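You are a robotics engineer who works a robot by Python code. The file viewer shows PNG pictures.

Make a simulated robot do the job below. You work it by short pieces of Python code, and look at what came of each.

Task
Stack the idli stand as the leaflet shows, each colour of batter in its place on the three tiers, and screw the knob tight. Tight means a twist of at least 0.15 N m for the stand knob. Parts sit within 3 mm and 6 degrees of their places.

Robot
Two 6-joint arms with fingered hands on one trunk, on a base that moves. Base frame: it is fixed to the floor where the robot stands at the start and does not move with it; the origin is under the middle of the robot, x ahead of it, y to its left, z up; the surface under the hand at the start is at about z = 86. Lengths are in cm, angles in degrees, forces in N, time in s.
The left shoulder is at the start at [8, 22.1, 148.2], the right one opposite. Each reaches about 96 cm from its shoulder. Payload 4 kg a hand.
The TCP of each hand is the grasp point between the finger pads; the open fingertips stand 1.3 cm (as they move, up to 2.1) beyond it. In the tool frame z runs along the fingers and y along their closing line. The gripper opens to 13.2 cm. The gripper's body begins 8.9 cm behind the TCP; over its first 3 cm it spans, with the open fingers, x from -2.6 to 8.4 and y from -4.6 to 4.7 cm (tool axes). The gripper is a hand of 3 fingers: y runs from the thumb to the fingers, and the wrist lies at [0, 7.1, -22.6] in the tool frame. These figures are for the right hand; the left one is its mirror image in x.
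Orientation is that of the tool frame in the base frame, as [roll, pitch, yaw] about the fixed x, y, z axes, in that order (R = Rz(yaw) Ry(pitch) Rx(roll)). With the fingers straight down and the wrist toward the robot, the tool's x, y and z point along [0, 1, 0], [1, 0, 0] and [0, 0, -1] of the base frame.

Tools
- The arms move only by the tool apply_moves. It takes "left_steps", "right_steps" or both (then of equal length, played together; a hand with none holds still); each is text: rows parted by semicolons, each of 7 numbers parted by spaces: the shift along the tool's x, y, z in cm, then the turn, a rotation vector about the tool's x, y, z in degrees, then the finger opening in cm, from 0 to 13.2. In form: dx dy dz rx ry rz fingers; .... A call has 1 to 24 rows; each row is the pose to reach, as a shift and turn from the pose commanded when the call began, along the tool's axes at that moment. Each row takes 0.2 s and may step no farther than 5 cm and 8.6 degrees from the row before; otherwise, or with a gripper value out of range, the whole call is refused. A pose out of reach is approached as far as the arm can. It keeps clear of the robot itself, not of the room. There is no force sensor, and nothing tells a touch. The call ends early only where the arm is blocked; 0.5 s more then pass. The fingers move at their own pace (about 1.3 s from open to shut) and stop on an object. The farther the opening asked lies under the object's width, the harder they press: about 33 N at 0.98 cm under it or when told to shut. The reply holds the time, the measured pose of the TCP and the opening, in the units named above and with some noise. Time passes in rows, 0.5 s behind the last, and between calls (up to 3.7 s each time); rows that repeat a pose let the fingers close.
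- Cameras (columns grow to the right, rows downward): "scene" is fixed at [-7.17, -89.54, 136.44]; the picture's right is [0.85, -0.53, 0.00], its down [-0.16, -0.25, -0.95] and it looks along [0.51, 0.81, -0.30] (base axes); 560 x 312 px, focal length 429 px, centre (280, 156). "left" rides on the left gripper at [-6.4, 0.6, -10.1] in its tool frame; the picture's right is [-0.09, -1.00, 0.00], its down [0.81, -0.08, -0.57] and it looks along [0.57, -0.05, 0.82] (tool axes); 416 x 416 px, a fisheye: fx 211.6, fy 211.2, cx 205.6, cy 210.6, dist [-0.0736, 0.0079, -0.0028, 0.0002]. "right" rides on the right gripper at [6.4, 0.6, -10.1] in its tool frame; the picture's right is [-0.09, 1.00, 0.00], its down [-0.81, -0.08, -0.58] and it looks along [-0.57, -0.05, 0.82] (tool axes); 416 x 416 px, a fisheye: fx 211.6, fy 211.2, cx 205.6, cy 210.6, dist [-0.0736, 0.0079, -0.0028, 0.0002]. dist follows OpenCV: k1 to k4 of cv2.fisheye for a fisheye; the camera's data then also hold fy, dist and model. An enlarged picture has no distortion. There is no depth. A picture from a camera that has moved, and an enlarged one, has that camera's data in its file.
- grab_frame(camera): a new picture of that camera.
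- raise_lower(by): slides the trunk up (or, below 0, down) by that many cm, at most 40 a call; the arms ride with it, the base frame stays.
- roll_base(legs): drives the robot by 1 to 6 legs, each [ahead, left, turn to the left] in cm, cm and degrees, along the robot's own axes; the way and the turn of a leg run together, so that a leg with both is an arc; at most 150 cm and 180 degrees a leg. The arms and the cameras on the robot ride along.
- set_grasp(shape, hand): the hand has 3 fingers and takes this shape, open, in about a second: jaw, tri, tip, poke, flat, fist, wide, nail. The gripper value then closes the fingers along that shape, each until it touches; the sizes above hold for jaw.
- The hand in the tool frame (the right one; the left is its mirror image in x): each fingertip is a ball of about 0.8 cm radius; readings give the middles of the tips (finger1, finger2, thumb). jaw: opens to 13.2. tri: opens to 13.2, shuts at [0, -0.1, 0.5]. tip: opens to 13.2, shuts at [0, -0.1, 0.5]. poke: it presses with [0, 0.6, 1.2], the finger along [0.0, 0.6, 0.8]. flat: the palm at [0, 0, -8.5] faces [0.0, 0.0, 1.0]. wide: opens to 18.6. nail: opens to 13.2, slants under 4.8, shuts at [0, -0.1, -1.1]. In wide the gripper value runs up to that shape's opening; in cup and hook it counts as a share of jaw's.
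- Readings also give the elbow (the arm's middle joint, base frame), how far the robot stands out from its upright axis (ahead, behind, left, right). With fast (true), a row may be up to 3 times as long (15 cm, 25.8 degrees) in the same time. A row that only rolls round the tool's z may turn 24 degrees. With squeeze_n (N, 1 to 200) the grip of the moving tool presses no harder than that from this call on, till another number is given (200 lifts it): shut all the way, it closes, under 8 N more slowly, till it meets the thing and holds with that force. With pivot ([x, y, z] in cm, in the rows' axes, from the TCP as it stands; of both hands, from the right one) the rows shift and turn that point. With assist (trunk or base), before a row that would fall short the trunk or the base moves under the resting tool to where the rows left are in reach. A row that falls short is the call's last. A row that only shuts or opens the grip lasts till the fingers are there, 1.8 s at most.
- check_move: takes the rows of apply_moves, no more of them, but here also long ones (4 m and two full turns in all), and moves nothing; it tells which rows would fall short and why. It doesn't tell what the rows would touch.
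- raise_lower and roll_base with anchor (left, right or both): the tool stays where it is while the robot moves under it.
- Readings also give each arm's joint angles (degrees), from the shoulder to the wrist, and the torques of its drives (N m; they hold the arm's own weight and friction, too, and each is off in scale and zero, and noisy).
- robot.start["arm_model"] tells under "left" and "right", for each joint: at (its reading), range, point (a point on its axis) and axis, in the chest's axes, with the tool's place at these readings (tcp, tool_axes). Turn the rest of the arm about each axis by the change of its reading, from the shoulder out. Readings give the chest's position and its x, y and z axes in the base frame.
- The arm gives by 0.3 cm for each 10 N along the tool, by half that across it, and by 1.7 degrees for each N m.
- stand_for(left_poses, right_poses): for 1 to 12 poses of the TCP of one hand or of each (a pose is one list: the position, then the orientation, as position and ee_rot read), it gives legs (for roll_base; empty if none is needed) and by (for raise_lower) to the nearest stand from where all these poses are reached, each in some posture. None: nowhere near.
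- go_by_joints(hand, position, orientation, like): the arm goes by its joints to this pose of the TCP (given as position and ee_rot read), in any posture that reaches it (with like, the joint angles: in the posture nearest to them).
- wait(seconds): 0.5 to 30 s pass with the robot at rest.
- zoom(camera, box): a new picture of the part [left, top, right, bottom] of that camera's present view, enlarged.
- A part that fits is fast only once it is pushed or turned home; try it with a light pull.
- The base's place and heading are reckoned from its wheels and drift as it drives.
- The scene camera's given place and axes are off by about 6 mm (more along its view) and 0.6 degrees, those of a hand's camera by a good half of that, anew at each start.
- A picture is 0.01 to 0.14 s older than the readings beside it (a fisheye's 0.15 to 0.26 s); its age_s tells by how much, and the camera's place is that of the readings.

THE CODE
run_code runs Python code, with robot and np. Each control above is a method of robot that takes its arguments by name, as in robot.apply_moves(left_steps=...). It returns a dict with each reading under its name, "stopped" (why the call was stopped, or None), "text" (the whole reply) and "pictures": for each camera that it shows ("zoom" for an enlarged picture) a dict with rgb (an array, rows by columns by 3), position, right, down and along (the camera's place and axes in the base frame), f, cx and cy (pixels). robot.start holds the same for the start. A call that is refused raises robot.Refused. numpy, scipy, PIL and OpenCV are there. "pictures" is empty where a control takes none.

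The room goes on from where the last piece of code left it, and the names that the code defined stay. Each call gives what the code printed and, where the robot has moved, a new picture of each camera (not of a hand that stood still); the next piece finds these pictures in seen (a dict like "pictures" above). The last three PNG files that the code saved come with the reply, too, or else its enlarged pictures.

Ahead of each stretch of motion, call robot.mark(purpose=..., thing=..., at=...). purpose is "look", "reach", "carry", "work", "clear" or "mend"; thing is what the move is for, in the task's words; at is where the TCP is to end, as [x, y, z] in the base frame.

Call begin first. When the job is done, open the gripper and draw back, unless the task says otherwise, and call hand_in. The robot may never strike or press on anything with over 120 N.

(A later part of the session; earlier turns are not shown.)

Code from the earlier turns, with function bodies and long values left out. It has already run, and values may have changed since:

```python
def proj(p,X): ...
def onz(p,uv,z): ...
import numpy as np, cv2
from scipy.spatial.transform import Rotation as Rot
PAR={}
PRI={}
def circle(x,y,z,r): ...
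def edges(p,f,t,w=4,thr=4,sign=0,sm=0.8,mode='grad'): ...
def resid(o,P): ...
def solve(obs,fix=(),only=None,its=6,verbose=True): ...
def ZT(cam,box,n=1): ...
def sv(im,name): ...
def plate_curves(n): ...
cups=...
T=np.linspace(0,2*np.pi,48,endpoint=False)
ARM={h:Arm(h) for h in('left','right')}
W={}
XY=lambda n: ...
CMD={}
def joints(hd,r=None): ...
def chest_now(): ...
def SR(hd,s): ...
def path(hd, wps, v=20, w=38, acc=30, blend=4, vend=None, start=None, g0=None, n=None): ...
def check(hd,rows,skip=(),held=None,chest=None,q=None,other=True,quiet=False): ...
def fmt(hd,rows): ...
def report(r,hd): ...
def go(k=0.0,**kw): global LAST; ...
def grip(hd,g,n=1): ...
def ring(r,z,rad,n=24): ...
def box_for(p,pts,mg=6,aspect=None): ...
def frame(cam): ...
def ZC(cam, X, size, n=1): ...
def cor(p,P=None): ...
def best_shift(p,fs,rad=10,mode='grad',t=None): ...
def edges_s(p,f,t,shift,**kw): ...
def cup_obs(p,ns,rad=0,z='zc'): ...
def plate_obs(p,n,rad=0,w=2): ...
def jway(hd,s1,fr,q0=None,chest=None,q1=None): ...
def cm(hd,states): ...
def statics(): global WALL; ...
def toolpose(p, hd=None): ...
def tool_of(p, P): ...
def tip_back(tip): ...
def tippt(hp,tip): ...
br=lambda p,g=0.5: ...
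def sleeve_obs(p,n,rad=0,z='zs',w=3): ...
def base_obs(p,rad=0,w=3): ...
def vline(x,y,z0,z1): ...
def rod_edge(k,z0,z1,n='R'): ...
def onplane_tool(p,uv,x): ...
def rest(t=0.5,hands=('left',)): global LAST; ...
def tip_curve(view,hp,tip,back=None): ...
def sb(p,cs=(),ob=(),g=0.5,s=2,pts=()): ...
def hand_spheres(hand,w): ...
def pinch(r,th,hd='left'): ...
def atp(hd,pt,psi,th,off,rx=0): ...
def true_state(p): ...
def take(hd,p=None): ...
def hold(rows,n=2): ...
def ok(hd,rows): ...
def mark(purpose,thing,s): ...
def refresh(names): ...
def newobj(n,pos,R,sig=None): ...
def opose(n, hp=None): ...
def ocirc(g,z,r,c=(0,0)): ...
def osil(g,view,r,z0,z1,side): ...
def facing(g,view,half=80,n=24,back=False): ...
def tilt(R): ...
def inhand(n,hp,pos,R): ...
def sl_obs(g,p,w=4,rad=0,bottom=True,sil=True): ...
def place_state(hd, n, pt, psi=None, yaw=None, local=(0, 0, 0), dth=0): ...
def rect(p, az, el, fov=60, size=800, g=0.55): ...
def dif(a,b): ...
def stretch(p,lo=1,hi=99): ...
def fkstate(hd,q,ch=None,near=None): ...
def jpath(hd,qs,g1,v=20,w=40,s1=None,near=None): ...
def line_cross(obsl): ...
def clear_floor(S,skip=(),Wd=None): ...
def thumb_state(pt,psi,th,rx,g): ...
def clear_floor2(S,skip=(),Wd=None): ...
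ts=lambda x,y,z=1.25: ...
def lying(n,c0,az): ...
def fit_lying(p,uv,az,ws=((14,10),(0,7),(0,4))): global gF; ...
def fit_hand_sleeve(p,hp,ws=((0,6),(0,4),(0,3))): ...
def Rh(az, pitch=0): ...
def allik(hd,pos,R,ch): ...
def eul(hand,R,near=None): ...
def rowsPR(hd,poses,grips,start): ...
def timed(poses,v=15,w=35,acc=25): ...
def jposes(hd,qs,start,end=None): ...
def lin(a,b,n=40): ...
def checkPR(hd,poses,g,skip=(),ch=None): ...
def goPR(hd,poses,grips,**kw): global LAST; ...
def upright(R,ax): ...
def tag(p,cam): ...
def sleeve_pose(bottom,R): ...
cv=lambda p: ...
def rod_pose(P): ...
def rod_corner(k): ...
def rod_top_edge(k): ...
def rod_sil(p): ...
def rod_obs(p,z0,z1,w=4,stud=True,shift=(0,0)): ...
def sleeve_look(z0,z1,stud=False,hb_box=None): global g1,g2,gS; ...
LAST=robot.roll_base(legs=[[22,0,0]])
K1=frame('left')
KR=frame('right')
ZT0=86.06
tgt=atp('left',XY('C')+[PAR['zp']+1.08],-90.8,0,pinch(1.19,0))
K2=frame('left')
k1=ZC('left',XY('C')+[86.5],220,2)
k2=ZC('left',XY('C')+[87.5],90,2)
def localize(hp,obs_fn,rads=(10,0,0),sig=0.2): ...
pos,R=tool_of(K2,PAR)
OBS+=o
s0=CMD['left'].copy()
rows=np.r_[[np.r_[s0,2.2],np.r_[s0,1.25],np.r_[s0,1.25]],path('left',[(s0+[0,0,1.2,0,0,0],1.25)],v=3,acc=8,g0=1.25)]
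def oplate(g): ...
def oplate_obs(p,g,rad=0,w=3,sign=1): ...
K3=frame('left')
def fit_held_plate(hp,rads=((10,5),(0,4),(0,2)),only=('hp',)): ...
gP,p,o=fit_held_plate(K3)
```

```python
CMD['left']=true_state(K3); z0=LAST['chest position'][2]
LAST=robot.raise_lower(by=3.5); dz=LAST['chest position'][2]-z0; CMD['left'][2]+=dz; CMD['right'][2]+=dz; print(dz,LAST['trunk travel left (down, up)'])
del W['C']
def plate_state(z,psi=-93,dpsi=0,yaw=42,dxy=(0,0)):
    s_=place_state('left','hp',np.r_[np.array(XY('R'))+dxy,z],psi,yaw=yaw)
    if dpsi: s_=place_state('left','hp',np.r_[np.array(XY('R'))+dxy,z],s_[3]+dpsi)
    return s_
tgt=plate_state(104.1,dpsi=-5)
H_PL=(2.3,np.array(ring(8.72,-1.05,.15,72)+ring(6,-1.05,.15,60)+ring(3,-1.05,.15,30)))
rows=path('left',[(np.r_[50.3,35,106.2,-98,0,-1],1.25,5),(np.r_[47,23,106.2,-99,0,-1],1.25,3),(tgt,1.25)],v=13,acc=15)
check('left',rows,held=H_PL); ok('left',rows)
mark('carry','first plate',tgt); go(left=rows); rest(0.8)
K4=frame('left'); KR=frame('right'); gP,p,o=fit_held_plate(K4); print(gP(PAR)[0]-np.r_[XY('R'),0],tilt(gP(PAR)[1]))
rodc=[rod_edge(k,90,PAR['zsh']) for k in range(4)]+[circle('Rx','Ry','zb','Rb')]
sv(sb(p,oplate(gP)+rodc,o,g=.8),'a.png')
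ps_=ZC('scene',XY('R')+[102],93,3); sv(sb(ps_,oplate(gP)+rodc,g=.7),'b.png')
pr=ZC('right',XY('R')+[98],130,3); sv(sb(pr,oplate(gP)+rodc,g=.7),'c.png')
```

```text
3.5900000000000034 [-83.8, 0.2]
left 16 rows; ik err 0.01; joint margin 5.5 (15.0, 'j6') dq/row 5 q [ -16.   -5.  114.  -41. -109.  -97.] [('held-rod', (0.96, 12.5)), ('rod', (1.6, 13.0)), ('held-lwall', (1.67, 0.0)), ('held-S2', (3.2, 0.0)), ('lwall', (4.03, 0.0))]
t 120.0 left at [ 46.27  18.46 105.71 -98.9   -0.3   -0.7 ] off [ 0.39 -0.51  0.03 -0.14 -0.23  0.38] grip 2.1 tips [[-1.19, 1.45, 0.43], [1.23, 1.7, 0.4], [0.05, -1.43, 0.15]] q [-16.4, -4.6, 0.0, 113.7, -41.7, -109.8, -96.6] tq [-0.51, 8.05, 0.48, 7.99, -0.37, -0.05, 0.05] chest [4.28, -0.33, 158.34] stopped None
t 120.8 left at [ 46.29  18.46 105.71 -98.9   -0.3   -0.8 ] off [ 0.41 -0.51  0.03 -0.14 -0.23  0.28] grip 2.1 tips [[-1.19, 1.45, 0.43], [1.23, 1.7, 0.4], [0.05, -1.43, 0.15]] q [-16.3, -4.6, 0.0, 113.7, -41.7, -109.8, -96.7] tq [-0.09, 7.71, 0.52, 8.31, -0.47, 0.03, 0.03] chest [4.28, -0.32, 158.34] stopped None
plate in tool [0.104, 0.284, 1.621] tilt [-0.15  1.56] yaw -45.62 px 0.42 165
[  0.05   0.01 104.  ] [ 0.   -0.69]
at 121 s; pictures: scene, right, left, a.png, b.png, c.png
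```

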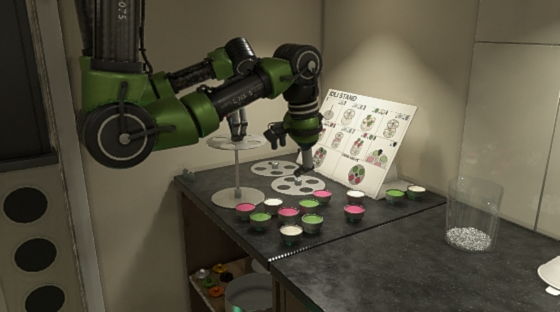

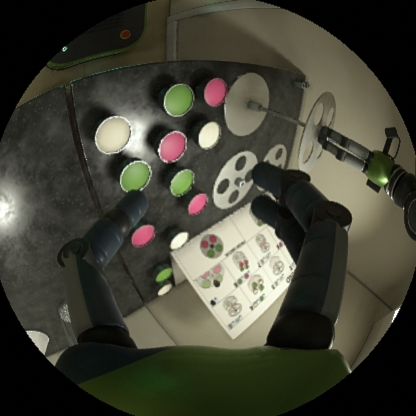

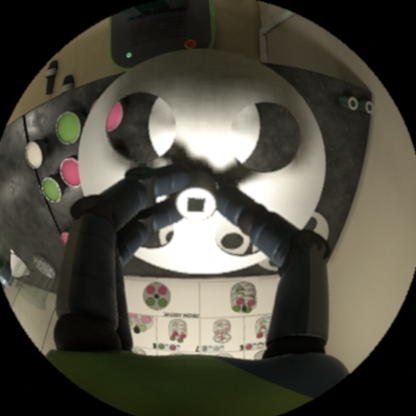

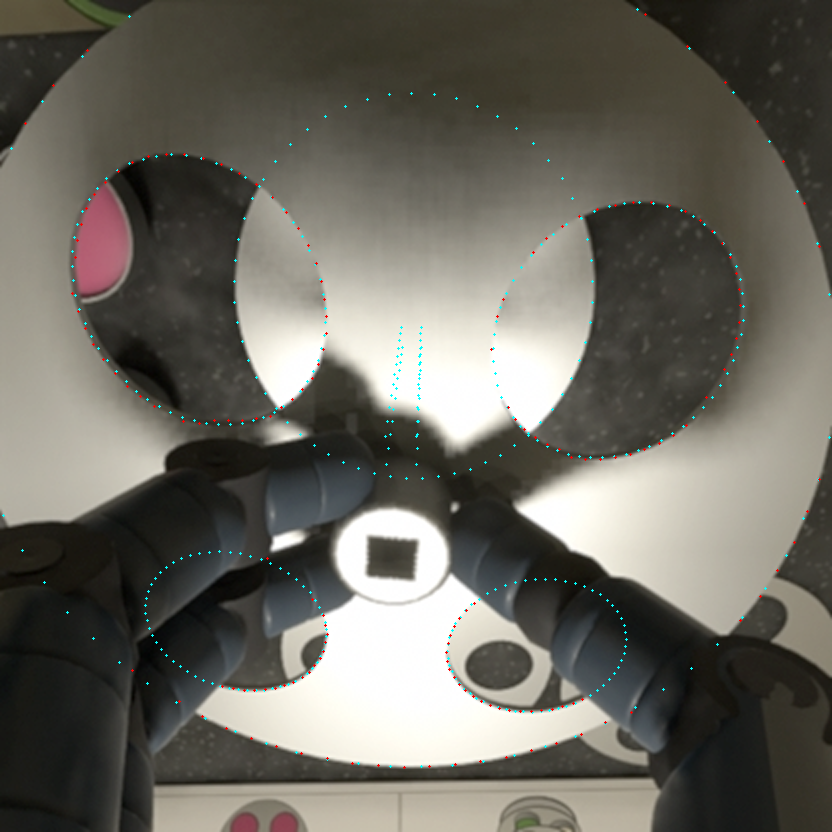

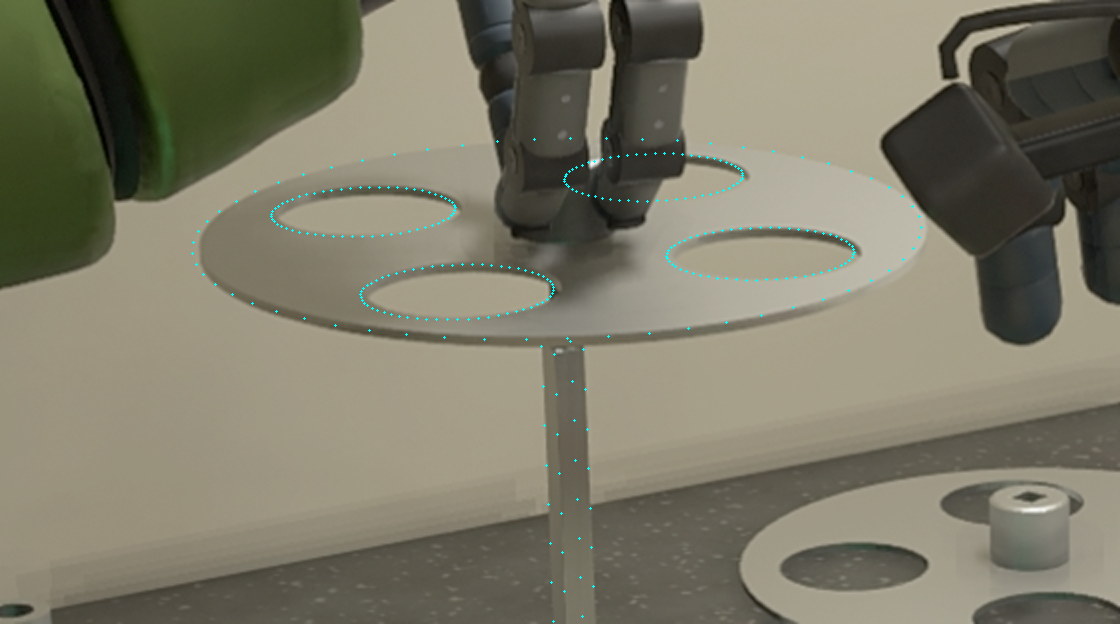

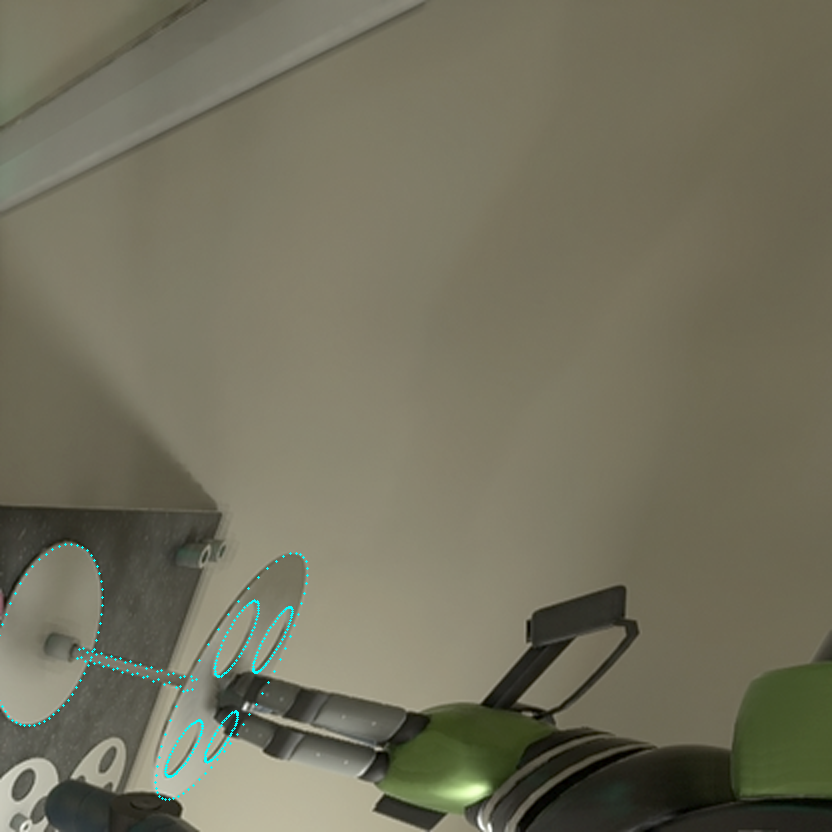

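```python
lib9=r'''
def sil_t(g,p,c,r,inner,n=64,mg=0.08):
    o,R=g(PAR); cam=R.T@(cor(p)['position']-o); t=np.linspace(0,2*np.pi,n,endpoint=False); u=np.c_[np.cos(t),np.sin(t)]
    d=cam[:2]-(np.array(c)+r*u); s=(u*d).sum(1)/np.linalg.norm(np.c_[d,np.full(n,cam[2])],axis=1)*(-1 if inner else 1)
    return t[s<mg]
def plate_sil_obs(p,g,w=3,shift=(0,0),holes=range(4),thr=1.5,rim=True):
    cs=oplate(g); o=[]
    if rim: o.append(edges_s(p,cs[0],sil_t(g,p,(0,0),8.7,False,96),shift,w=w,thr=thr))
    for k in holes:
        t=sil_t(g,p,(5.3*np.cos(k*np.pi/2),5.3*np.sin(k*np.pi/2)),2.2,True)
        if len(t)>3: o.append(edges_s(p,cs[1+k],t,shift,w=w,thr=thr))
    return o
def resid_px(o): 
    r=np.concatenate([resid(x,PAR)*x['sig'] for x in o if x]); return round(float(np.median(np.abs(r))),2),len(r)
def plate_look(use_right=True,static=None):
    global gP
    Kn=frame('left'); s=Kn['shot']; gP=opose('hp',Kn); zc=gP(PAR)[0][2]
    for i in range(3): PRI[f'{s}_p{i}']=(0,0.15); PRI[f'{s}_r{i}']=(0,0.1)
    pa=ZT('left',[100,85,310,265],2); pb=ZT('left',[120,40,290,110],2); ps=ZC('scene',XY('R')+[zc-1],93,3)
    pL=ZT('left',[20,105,100,215],2); pR=ZT('left',[325,85,385,125],2)
    views=[pa,pb,ps]; only=['hp',s+'_']
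    if use_right:
        Rn=frame('right'); sr=Rn['shot']; only.append(sr+'_')
        for i in range(3): PRI[f'{sr}_p{i}']=(0,0.15); PRI[f'{sr}_r{i}']=(0,0.1)
        u=proj(cor(Rn),np.array([[PAR['Rx']+a,PAR['Ry']+b,zc] for a in(-8,8) for b in(-6,6)])); pr=ZT('right',[*(u.min(0)-3),*(u.max(0)+3)],3)
        u=proj(cor(Rn),np.array([[PAR['Rx']+a,PAR['Ry']+b,z] for a in(-7,7) for b in(-6,6) for z in (87,min(zc-2,97))])); pr2=ZT('right',[*(u.min(0)-3),*(u.max(0)+3)],3); pr3=ZT('right',[90,80,225,215],2)
    for rad,w in ((8,4),(0,3),(0,2)):
        o1=plate_sil_obs(pa,gP,w)+plate_sil_obs(pb,gP,w,holes=())
        sh=best_shift(ps,oplate(gP),rad) if rad else (0,0)
        o2=plate_sil_obs(ps,gP,min(w,3),sh,thr=0.8)
        o3=static(pa,pL,pR,rad) if static else []
        o4=[]
        if use_right:
            sh=best_shift(pr,oplate(gP),rad) if rad else (0,0)
            o4=plate_sil_obs(pr,gP,min(w,3),sh,thr=0.8)+static_right(pr2,pr3,rad,zc)
        sd=solve(o1+o2+o3+o4,only=only,verbose=False)
    o_,R_=gP(PAR); oo,RR=opose('hp')(PAR)
    print('px',[resid_px(x) for x in (o1,o2,o3,o4) if x]); print('in tool',oo.round(3).tolist(),np.degrees(np.arcsin(RR[:2,2])))
    print('plate - rod',(o_-np.r_[XY('R'),0]).round(3).tolist(),'tilt',tilt(R_),'yaw',round(float(np.degrees(np.arctan2(R_[1,0],R_[0,0]))%90),2),'shot',np.array([PAR[f'{s}_{k}{i}'] for k in 'pr' for i in range(3)]))
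    rc=[rod_edge(k,90,min(PAR['zsh'],zc)) for k in range(4)]
    sv(sb(pa,oplate(gP),o1+o3,g=.8),'a.png'); sv(sb(ps,oplate(gP)+rc,o2,g=.7),'b.png')
    if use_right: sv(sb(pr,oplate(gP)+rc,o4,g=.7),'c.png')
    return Kn
def static1(pa,pL,pR,rad):
    return [edges(pa,circle('Rx','Ry','zb','Rb'),np.radians(np.r_[np.arange(55,125,4),np.arange(235,305,4)]),w=4 if rad else 2,sign=-1,thr=6)]+cup_obs(pL,['g1','c2','g3','p2'],min(rad,5))+sleeve_obs(pR,'S2',rad)+sleeve_obs(pR,'S1',rad)
def static_right(p2,p3,rad,zc):
    return base_obs(p2,rad)+cup_obs(p3,['c2','g3','p2','g1','g2'],min(rad,5))+[edges(p2,rod_edge(k,90.5,min(97,zc-5)),np.linspace(0,1,16),w=3,thr=1) for k in rod_sil(p2)]
'''
exec(lib9)
K4=plate_look(True,static1)
```

```text
px [(0.46, 137), (0.18, 165), (0.19, 394), (0.25, 525)]
in tool [0.1, 0.28, 1.628] [0.12 1.5 ]
plate - rod [0.148, -0.069, 104.017] tilt [ 0.36 -0.63] yaw 36.96 shot [-0.07  0.12  0.04  0.08 -0.04 -0.04]
at 121 s; pictures: a.png, b.png, c.png
```

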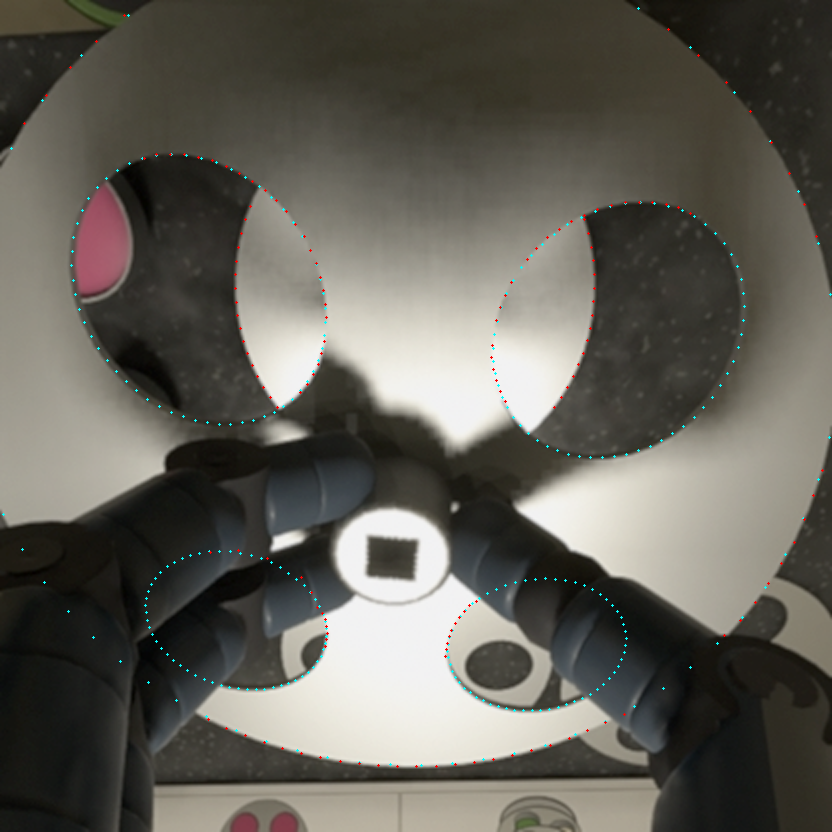

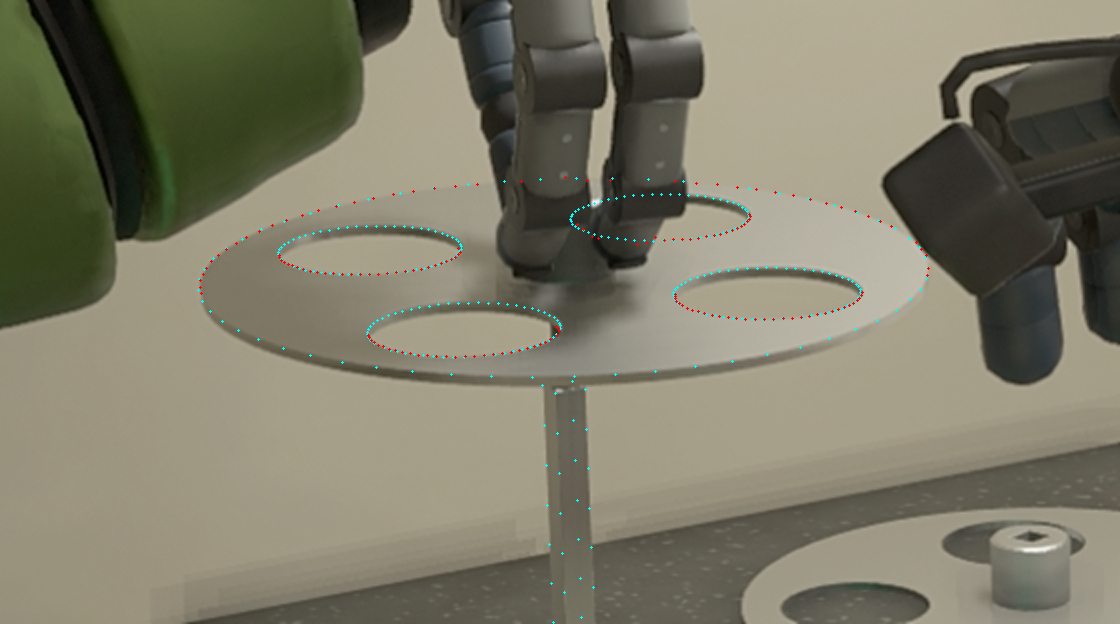

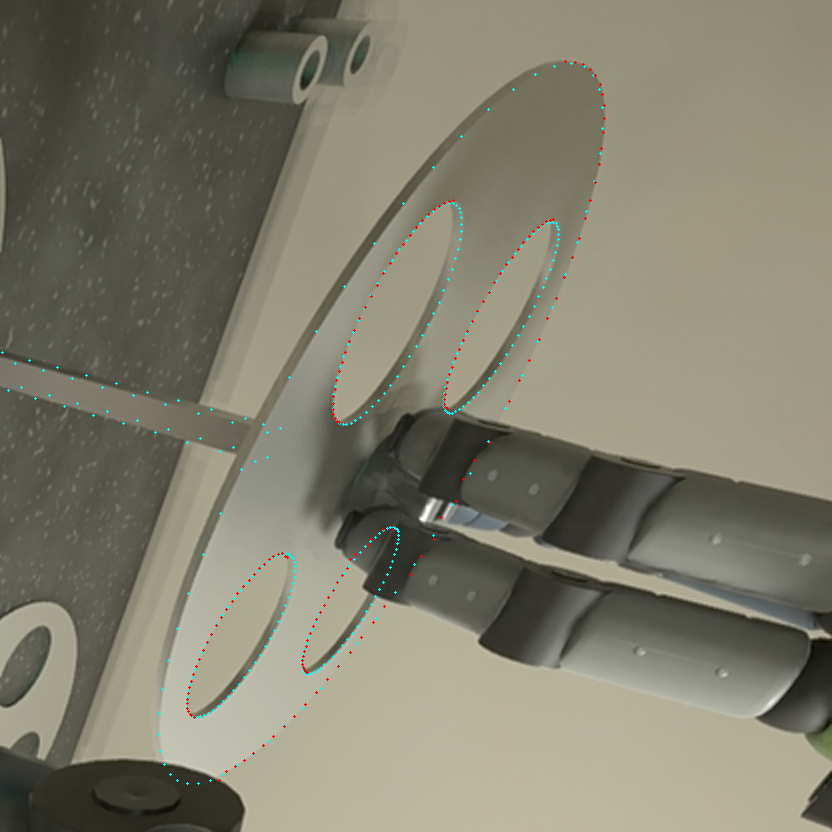

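```python
lib10=r'''
def plate_look(use_right=True,static=None,zlo=90.5):
    global gP
    Kn=frame('left'); s=Kn['shot']; gP=opose('hp',Kn); zc=gP(PAR)[0][2]
    for i in range(3): PRI[f'{s}_p{i}']=(0,0.15); PRI[f'{s}_r{i}']=(0,0.1)
    pa=ZT('left',[100,85,310,265],2); pb=ZT('left',[120,40,290,110],2); ps=ZC('scene',XY('R')+[zc-1.5],93,3)
    pL=ZT('left',[20,105,100,215],2); pR=ZT('left',[325,85,385,125],2)
    only=['hp',s+'_','Rx','Ry']; PRI['Rx']=(PAR['Rx'],0.03); PRI['Ry']=(PAR['Ry'],0.03)
    if use_right:
        Rn=frame('right'); sr=Rn['shot']; only.append(sr+'_')
        for i in range(3): PRI[f'{sr}_p{i}']=(0,0.15); PRI[f'{sr}_r{i}']=(0,0.1)
        u=proj(cor(Rn),np.array([[PAR['Rx']+a,PAR['Ry']+b,zc] for a in(-8,8) for b in(-6,6)])); pr=ZT('right',[*(u.min(0)-3),*(u.max(0)+3)],3)
        u=proj(cor(Rn),np.array([[PAR['Rx']+a,PAR['Ry']+b,z] for a in(-7,7) for b in(-6,6) for z in (87,min(zc-2,97))])); pr2=ZT('right',[*(u.min(0)-3),*(u.max(0)+3)],3)
    for rad,w in ((8,4),(0,3),(0,2)):
        o1=plate_sil_obs(pa,gP,w)+plate_sil_obs(pb,gP,w,holes=())
        sh=best_shift(ps,oplate(gP),rad) if rad else (0,0)
        o2=plate_sil_obs(ps,gP,min(w,3),sh,thr=0.8); o5=[]
        if zc-3.5>zlo: o5+=[edges(ps,rod_edge(k,zlo,min(zc-3.3,100.8)),np.linspace(0,1,24),w=3,thr=1) for k in rod_sil(ps)]
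        o3=static(pa,pL,pR,rad) if static else []
        o4=[]
        if use_right:
            sh=best_shift(pr,oplate(gP),rad) if rad else (0,0)
            o4=plate_sil_obs(pr,gP,min(w,3),sh,thr=0.8)
            if zc-5.5>zlo: o5+=[edges(pr,rod_edge(k,zlo,min(zc-5,100.8)),np.linspace(0,1,24),w=4,thr=1) for k in rod_sil(pr)]
            if zlo<91: o4+=base_obs(pr2,rad)
        for x in o5:
            if x: x['sig']=0.3
        sd=solve(o1+o2+o3+o4+o5,only=only,verbose=False)
    o_,R_=gP(PAR); oo,RR=opose('hp')(PAR)
    print('px',[resid_px(x) for x in (o1,o2,o3,o4,o5) if any(x)],'rod',np.round(XY('R'),3).tolist()); print('in tool',oo.round(3).tolist(),np.degrees(np.arcsin(RR[:2,2])))
    print('plate - rod',(o_-np.r_[XY('R'),0]).round(3).tolist(),'tilt',tilt(R_),'yaw',round(float(np.degrees(np.arctan2(R_[1,0],R_[0,0]))%90),2),'shot',np.array([PAR[f'{s}_{k}{i}'] for k in 'pr' for i in range(3)]))
    rc=[rod_edge(k,90,min(PAR['zsh'],zc)) for k in range(4)]
    ph=ZC('left',o_+[0,0,1.9],70,2)
    sv(np.hstack([sb(pa,oplate(gP),o1+o3,g=.8,s=1),sb(ph,g=.8,s=1)]),'a.png'); sv(sb(ps,oplate(gP)+rc,o2+o5,g=.7),'b.png')
    if use_right: sv(sb(pr,oplate(gP)+rc,o4+o5,g=.7),'c.png')
    return Kn
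'''
exec(lib10)
K4=plate_look(True,static1); take('left',K4)
tgt=plate_state(101.7); mid=plate_state(103.7,dpsi=-4.5)
rows=path('left',[(mid,1.25,0.3),(tgt,1.25)],v=2.2,w=6,acc=5); print(tgt-CMD['left']); check('left',rows,skip=('rod',)); ok('left',rows)
go(left=rows); rest(0.6)
K5=plate_look(True,static1)
```

```text
px [(0.37, 135), (0.13, 165), (0.18, 394), (0.41, 260), (1.04, 62)] rod [45.902, 18.623]
in tool [0.1, 0.278, 1.637] [0.12 1.5 ]
plate - rod [0.151, -0.047, 104.0] tilt [ 0.38 -0.62] yaw 36.98 shot [-0.07  0.12  0.05  0.09 -0.04 -0.04]
left true [ 46.01  18.89 105.63 -98.64  -0.34  -0.95] true-cmd [ 0.13 -0.08 -0.05  0.12 -0.27  0.14]
[-0.19  0.06 -2.3   5.02  0.46 -0.55]
left 7 rows; ik err 0.00; joint margin 5.3 (0.0, 'j6') dq/row 1 q [ -15.   -5.  110.  -40. -110.  -91.] [('sl', (12.67, 6.0)), ('base', (15.46, 6.0)), ('p1', (15.73, 6.0)), ('table', (15.83, 6.0)), ('c1', (16.21, 6.0))]
t 122.6 left at [ 45.93  18.55 103.24 -94.3    0.    -1.3 ] off [ 0.11 -0.4  -0.09 -0.68 -0.12  0.2 ] grip 2.1 tips [[-1.19, 1.45, 0.43], [1.23, 1.7, 0.4], [0.05, -1.43, 0.15]] q [-15.9, -5.2, 0.0, 110.4, -40.3, -109.3, -90.3] tq [0.21, 7.19, 0.43, 8.12, -0.4, 0.04, 0.06] chest [4.29, -0.32, 158.34] stopped None
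t 123.2 left at [ 45.92  18.56 103.23 -94.3    0.    -1.3 ] off [ 0.1  -0.39 -0.1  -0.68 -0.12  0.2 ] grip 2.1 tips [[-1.19, 1.45, 0.43], [1.23, 1.7, 0.4], [0.05, -1.43, 0.15]] q [-15.9, -5.2, 0.0, 110.4, -40.3, -109.3, -90.3] tq [-0.1, 7.65, 0.46, 8.28, -0.44, -0.03, -0.01] chest [4.28, -0.32, 158.34] stopped None
px [(0.42, 141), (0.22, 163), (0.18, 407), (0.42, 269), (1.1, 84)] rod [45.91, 18.622]
in tool [0.1, 0.276, 1.634] [0.13 1.48]
plate - rod [-0.131, -0.005, 101.661] tilt [0.07 0.06] yaw 41.68 shot [-0.01  0.21  0.11 -0.02 -0.05 -0.04]
at 123 s; pictures: scene, left, a.png, b.png, c.png
```

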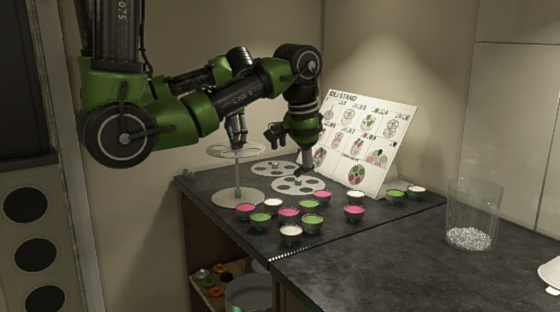

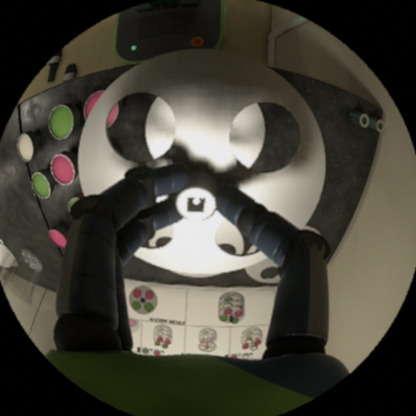

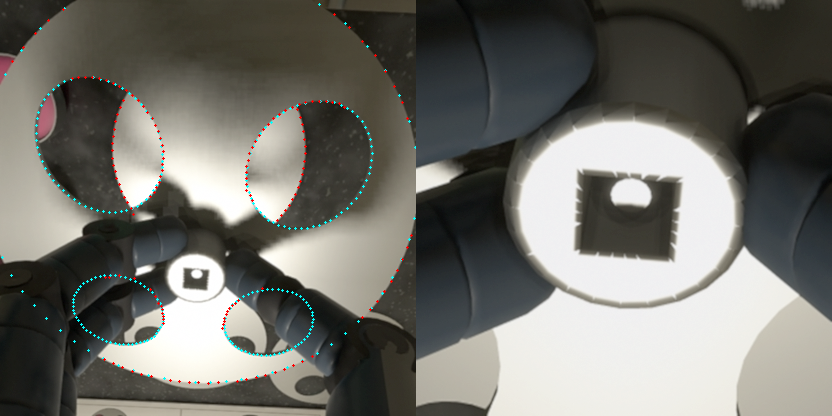

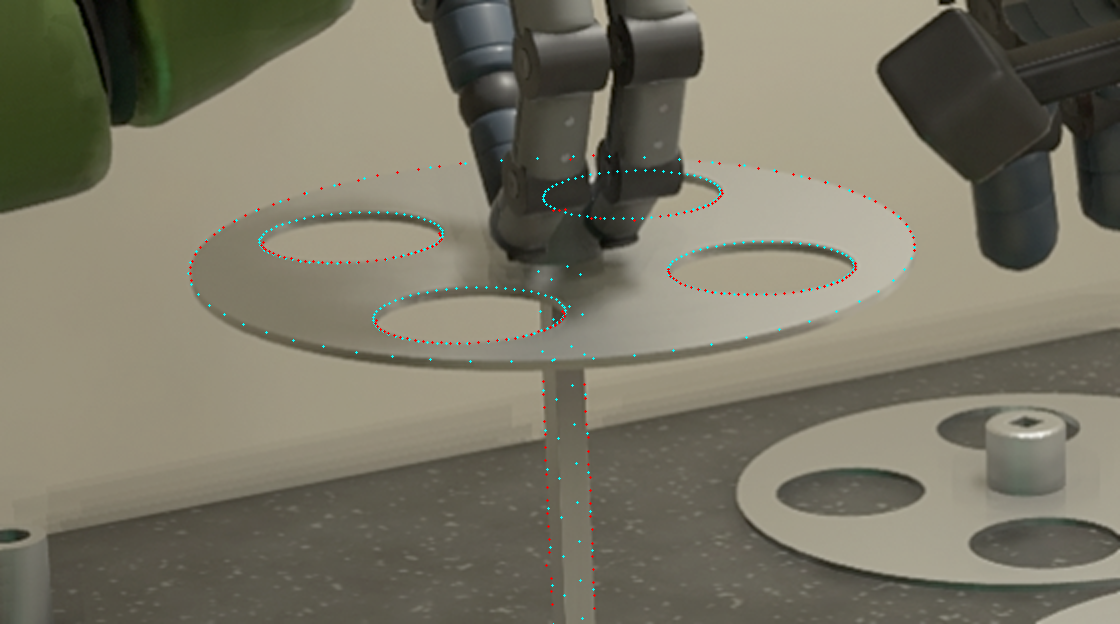

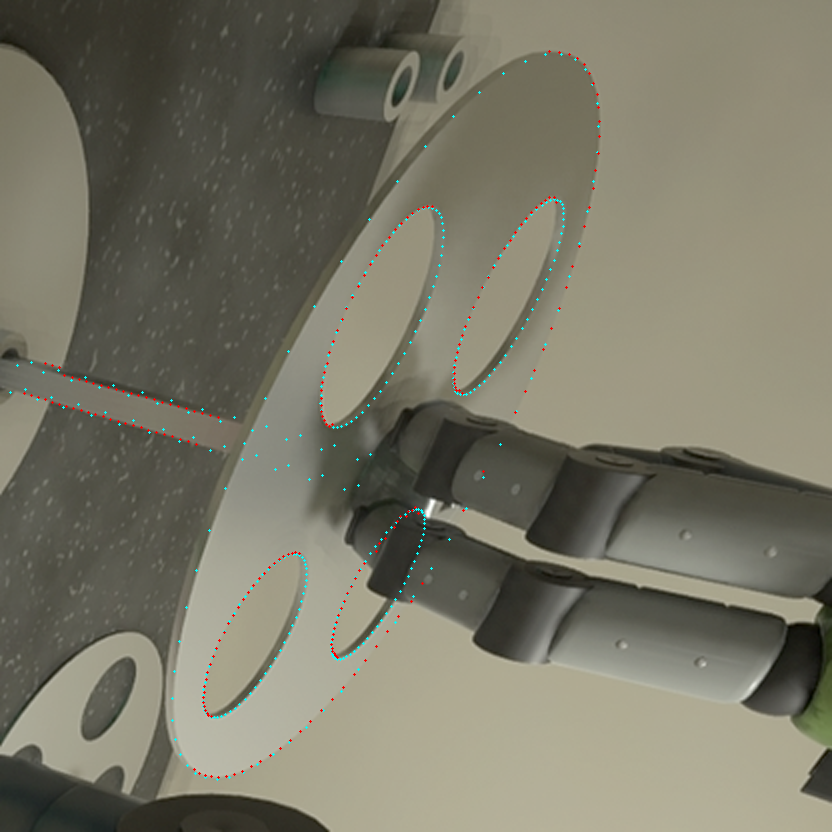

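```python
def stud_in_hub(Kn):
    o_,R_=gP(PAR); p=ZC('left',o_+[0,0,1.7],36,3); g=p['rgb'].astype(float).mean(-1)
    u0=proj(cor(p),np.array([PAR['Rx'],PAR['Ry'],PAR['ztop']])); sq=proj(cor(p),o_+np.array([[.55*np.cos(k*np.pi/2),.55*np.sin(k*np.pi/2),1.85] for k in range(4)])@R_.T)
    m=np.zeros(g.shape,np.uint8); cv2.fillConvexPoly(m,sq.astype(np.int32),1)
    b=((g>0.5*(np.percentile(g[m>0],10)+g[m>0].max()))&(m>0)).astype(np.uint8); n,lab,stt,cen=cv2.connectedComponentsWithStats(b); i=1+stt[1:,4].argmax()
    X=onz(cor(p),cen[i],PAR['ztop']); l=R_.T@(X-o_); print('stud top',X,'plate - stud',-(R_@np.r_[l[:2],0])[:2].round(3),'area',stt[i,4])
    return sb(p,[ocirc(gP,1.9,1.06),circle('Rx','Ry','ztop',.19)],g=1.0,pts=[X]+list(o_+np.array([[.71*np.cos(k*np.pi/2),.71*np.sin(k*np.pi/2),1.9] for k in range(4)])@R_.T))
im0=stud_in_hub(K5); take('left',K5)
tgt=plate_state(101.55,dxy=(0.03,0)); print(tgt-CMD['left'])
go(left=np.array([np.r_[tgt,1.25]]*2)); rest(0.5)
K6=plate_look(True,static1); im1=stud_in_hub(K6); sv(np.hstack([im0,im1]),'a.png')
```

```text
stud top [ 45.85  18.63 103.08] plate - stud [-0.07 -0.01] area 1765
left true [ 45.7   18.94 103.29 -93.95   0.06  -1.55] true-cmd [-0.12 -0.01 -0.04 -0.33 -0.06 -0.05]
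[ 0.16  0.   -0.11  0.32  0.07  0.07]
t 124.0 left at [ 46.01  18.61 103.13 -93.8    0.    -1.4 ] off [ 0.15 -0.34 -0.05 -0.17 -0.13  0.08] grip 2.09 tips [[-1.19, 1.45, 0.43], [1.23, 1.7, 0.4], [0.05, -1.43, 0.15]] q [-15.8, -4.8, 0.0, 109.9, -40.2, -109.4, -89.9] tq [-0.06, 8.25, 0.48, 8.19, -0.43, 0.01, 0.02] chest [4.29, -0.32, 158.34] stopped None
t 124.5 left at [ 46.02  18.61 103.13 -93.8    0.    -1.4 ] off [ 0.16 -0.34 -0.05 -0.17 -0.13  0.08] grip 2.01 tips [[-1.22, 1.48, 0.4], [1.29, 1.59, 0.42], [-0.03, -1.55, 0.22]] q [-15.8, -4.8, 0.0, 109.9, -40.2, -109.4, -89.9] tq [-0.2, 7.91, 0.39, 8.26, -0.44, -0.05, 0.03] chest [4.29, -0.32, 158.34] stopped None
px [(0.4, 146), (0.21, 165), (0.18, 407), (0.44, 267), (1.11, 84)] rod [45.908, 18.62]
in tool [0.102, 0.245, 1.647] [0.36 0.89]
plate - rod [0.065, 0.02, 101.53] tilt [0.44 0.64] yaw 42.28 shot [-0.1   0.13  0.17 -0.04 -0.02 -0.07]
stud top [ 45.94  18.64 103.08] plate - stud [0.05 0.01] area 1745
at 125 s; pictures: scene, b.png, c.png, a.png
```

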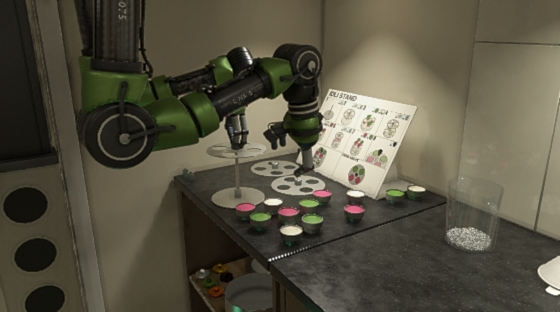

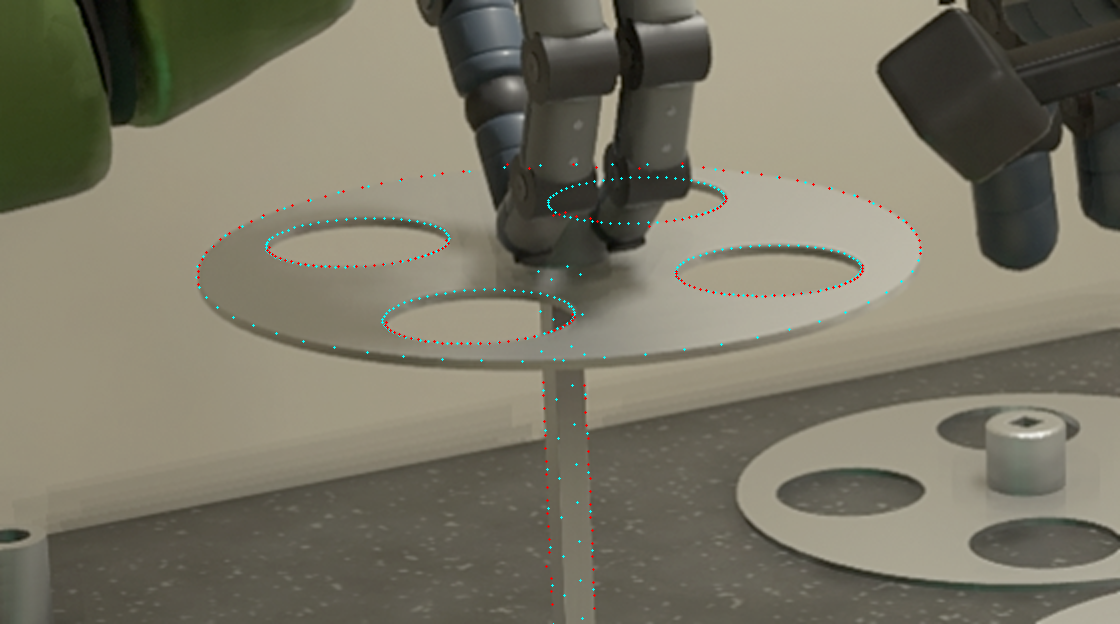

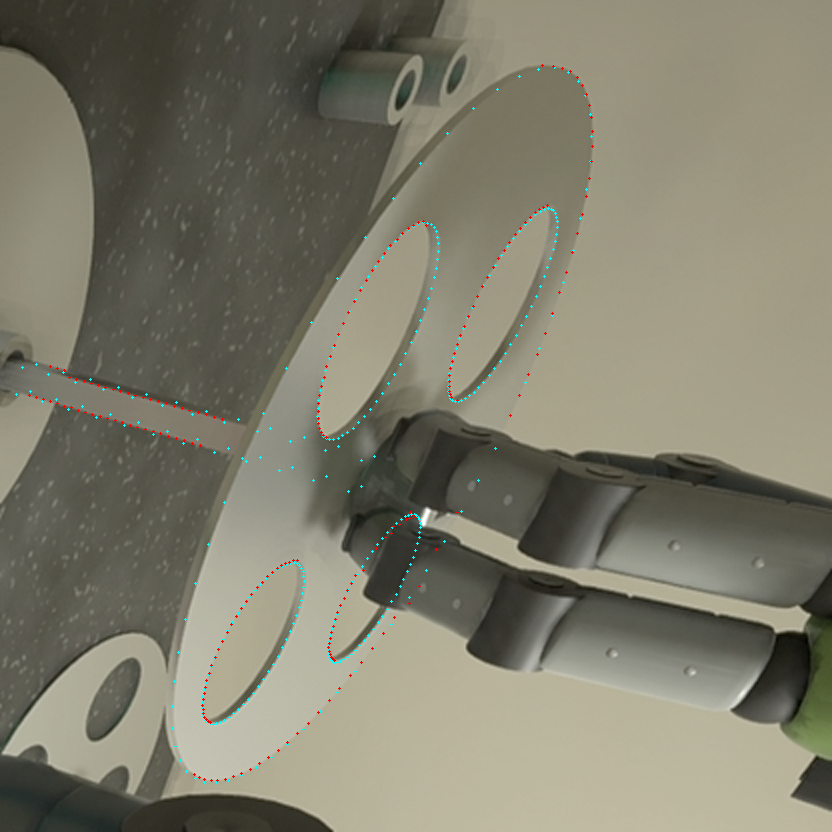

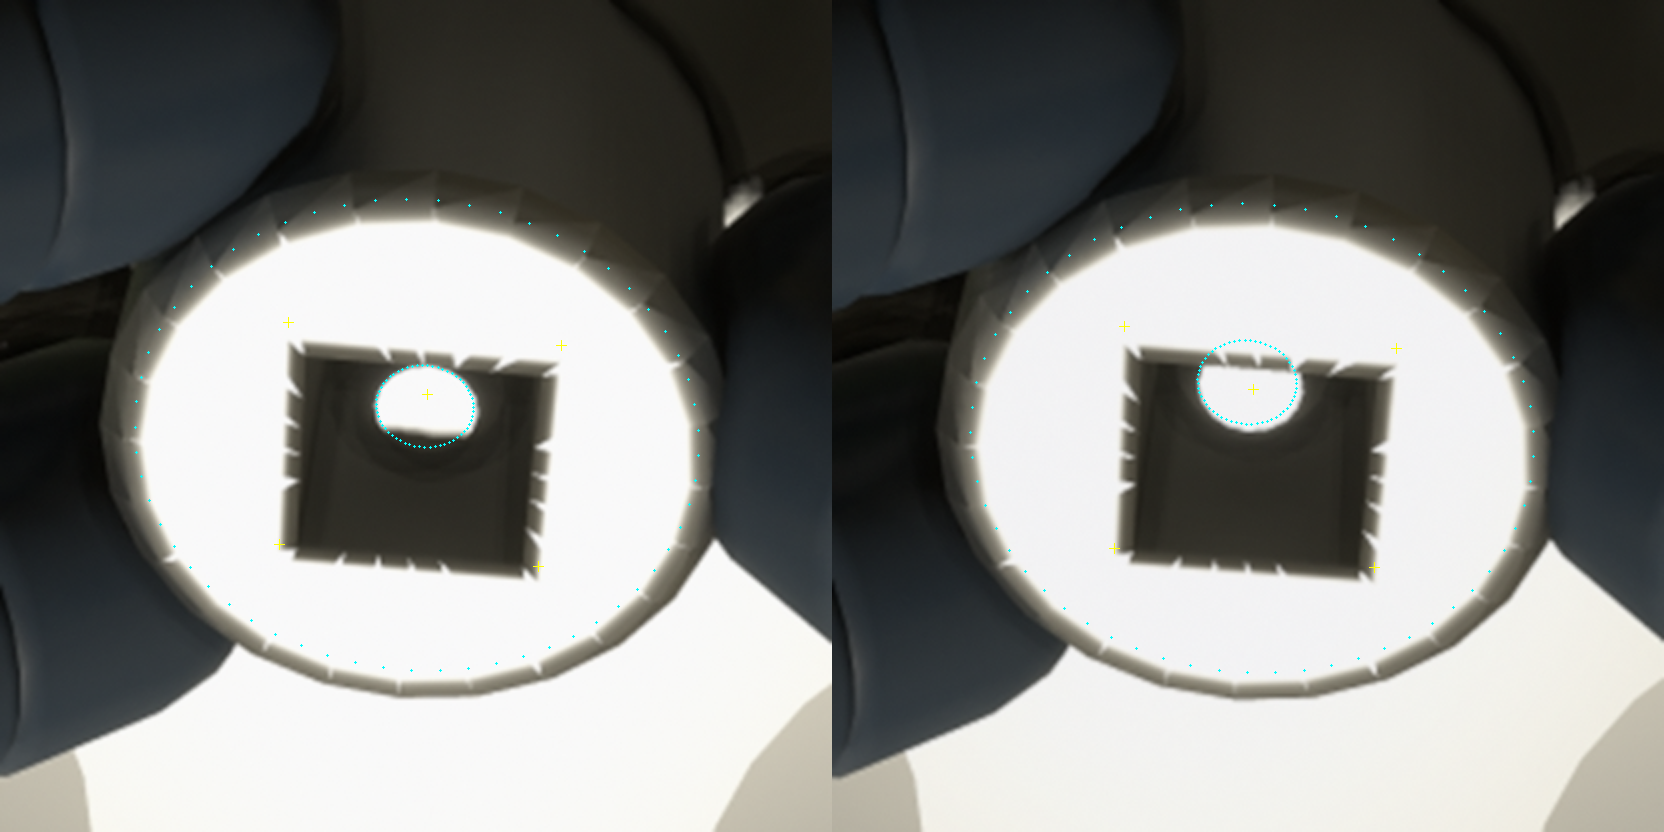

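```python
take('left',K6); s0=CMD['left'].copy()
rows=path('left',[(s0+[0,0,-1.6,0,0,0],1.25)],v=1.4,acc=4)
go(left=rows); rest(0.5)
K7=plate_look(True,static1)
```

```text
left true [ 45.89  18.94 103.17 -93.45  -0.03  -1.55] true-cmd [ 0.03 -0.01 -0.01  0.18 -0.16 -0.07]
t 126.2 left at [ 46.05  18.64 101.76 -93.7    0.4   -1.2 ] off [ 0.16 -0.3   0.19 -0.25  0.43  0.35] grip 2.0 tips [[-1.22, 1.48, 0.4], [1.29, 1.59, 0.42], [-0.02, -1.46, 0.21]] q [-15.9, -5.3, 0.0, 107.8, -39.9, -107.2, -88.0] tq [-0.12, 8.21, 0.52, 8.12, -0.73, 0.58, 0.38] chest [4.29, -0.34, 158.48] stopped None
t 126.7 left at [ 46.05  18.64 101.73 -93.8    0.4   -1.2 ] off [ 0.16 -0.3   0.16 -0.35  0.43  0.35] grip 2.0 tips [[-1.22, 1.48, 0.4], [1.29, 1.59, 0.42], [-0.02, -1.46, 0.21]] q [-15.9, -5.4, 0.0, 107.8, -39.9, -107.1, -87.9] tq [0.36, 8.47, 0.49, 8.34, -0.74, 0.54, 0.33] chest [4.3, -0.33, 158.48] stopped None
px [(0.35, 148), (0.2, 160), (0.18, 404), (0.4, 257), (1.0, 93)] rod [45.911, 18.619]
in tool [0.065, 0.261, 1.637] [1.47 0.72]
plate - rod [-0.003, 0.032, 100.071] tilt [1.08 0.6 ] yaw 42.01 shot [-0.08  0.15  0.06 -0.02 -0.05 -0.04]
at 127 s; pictures: scene, left, a.png, b.png, c.png
```

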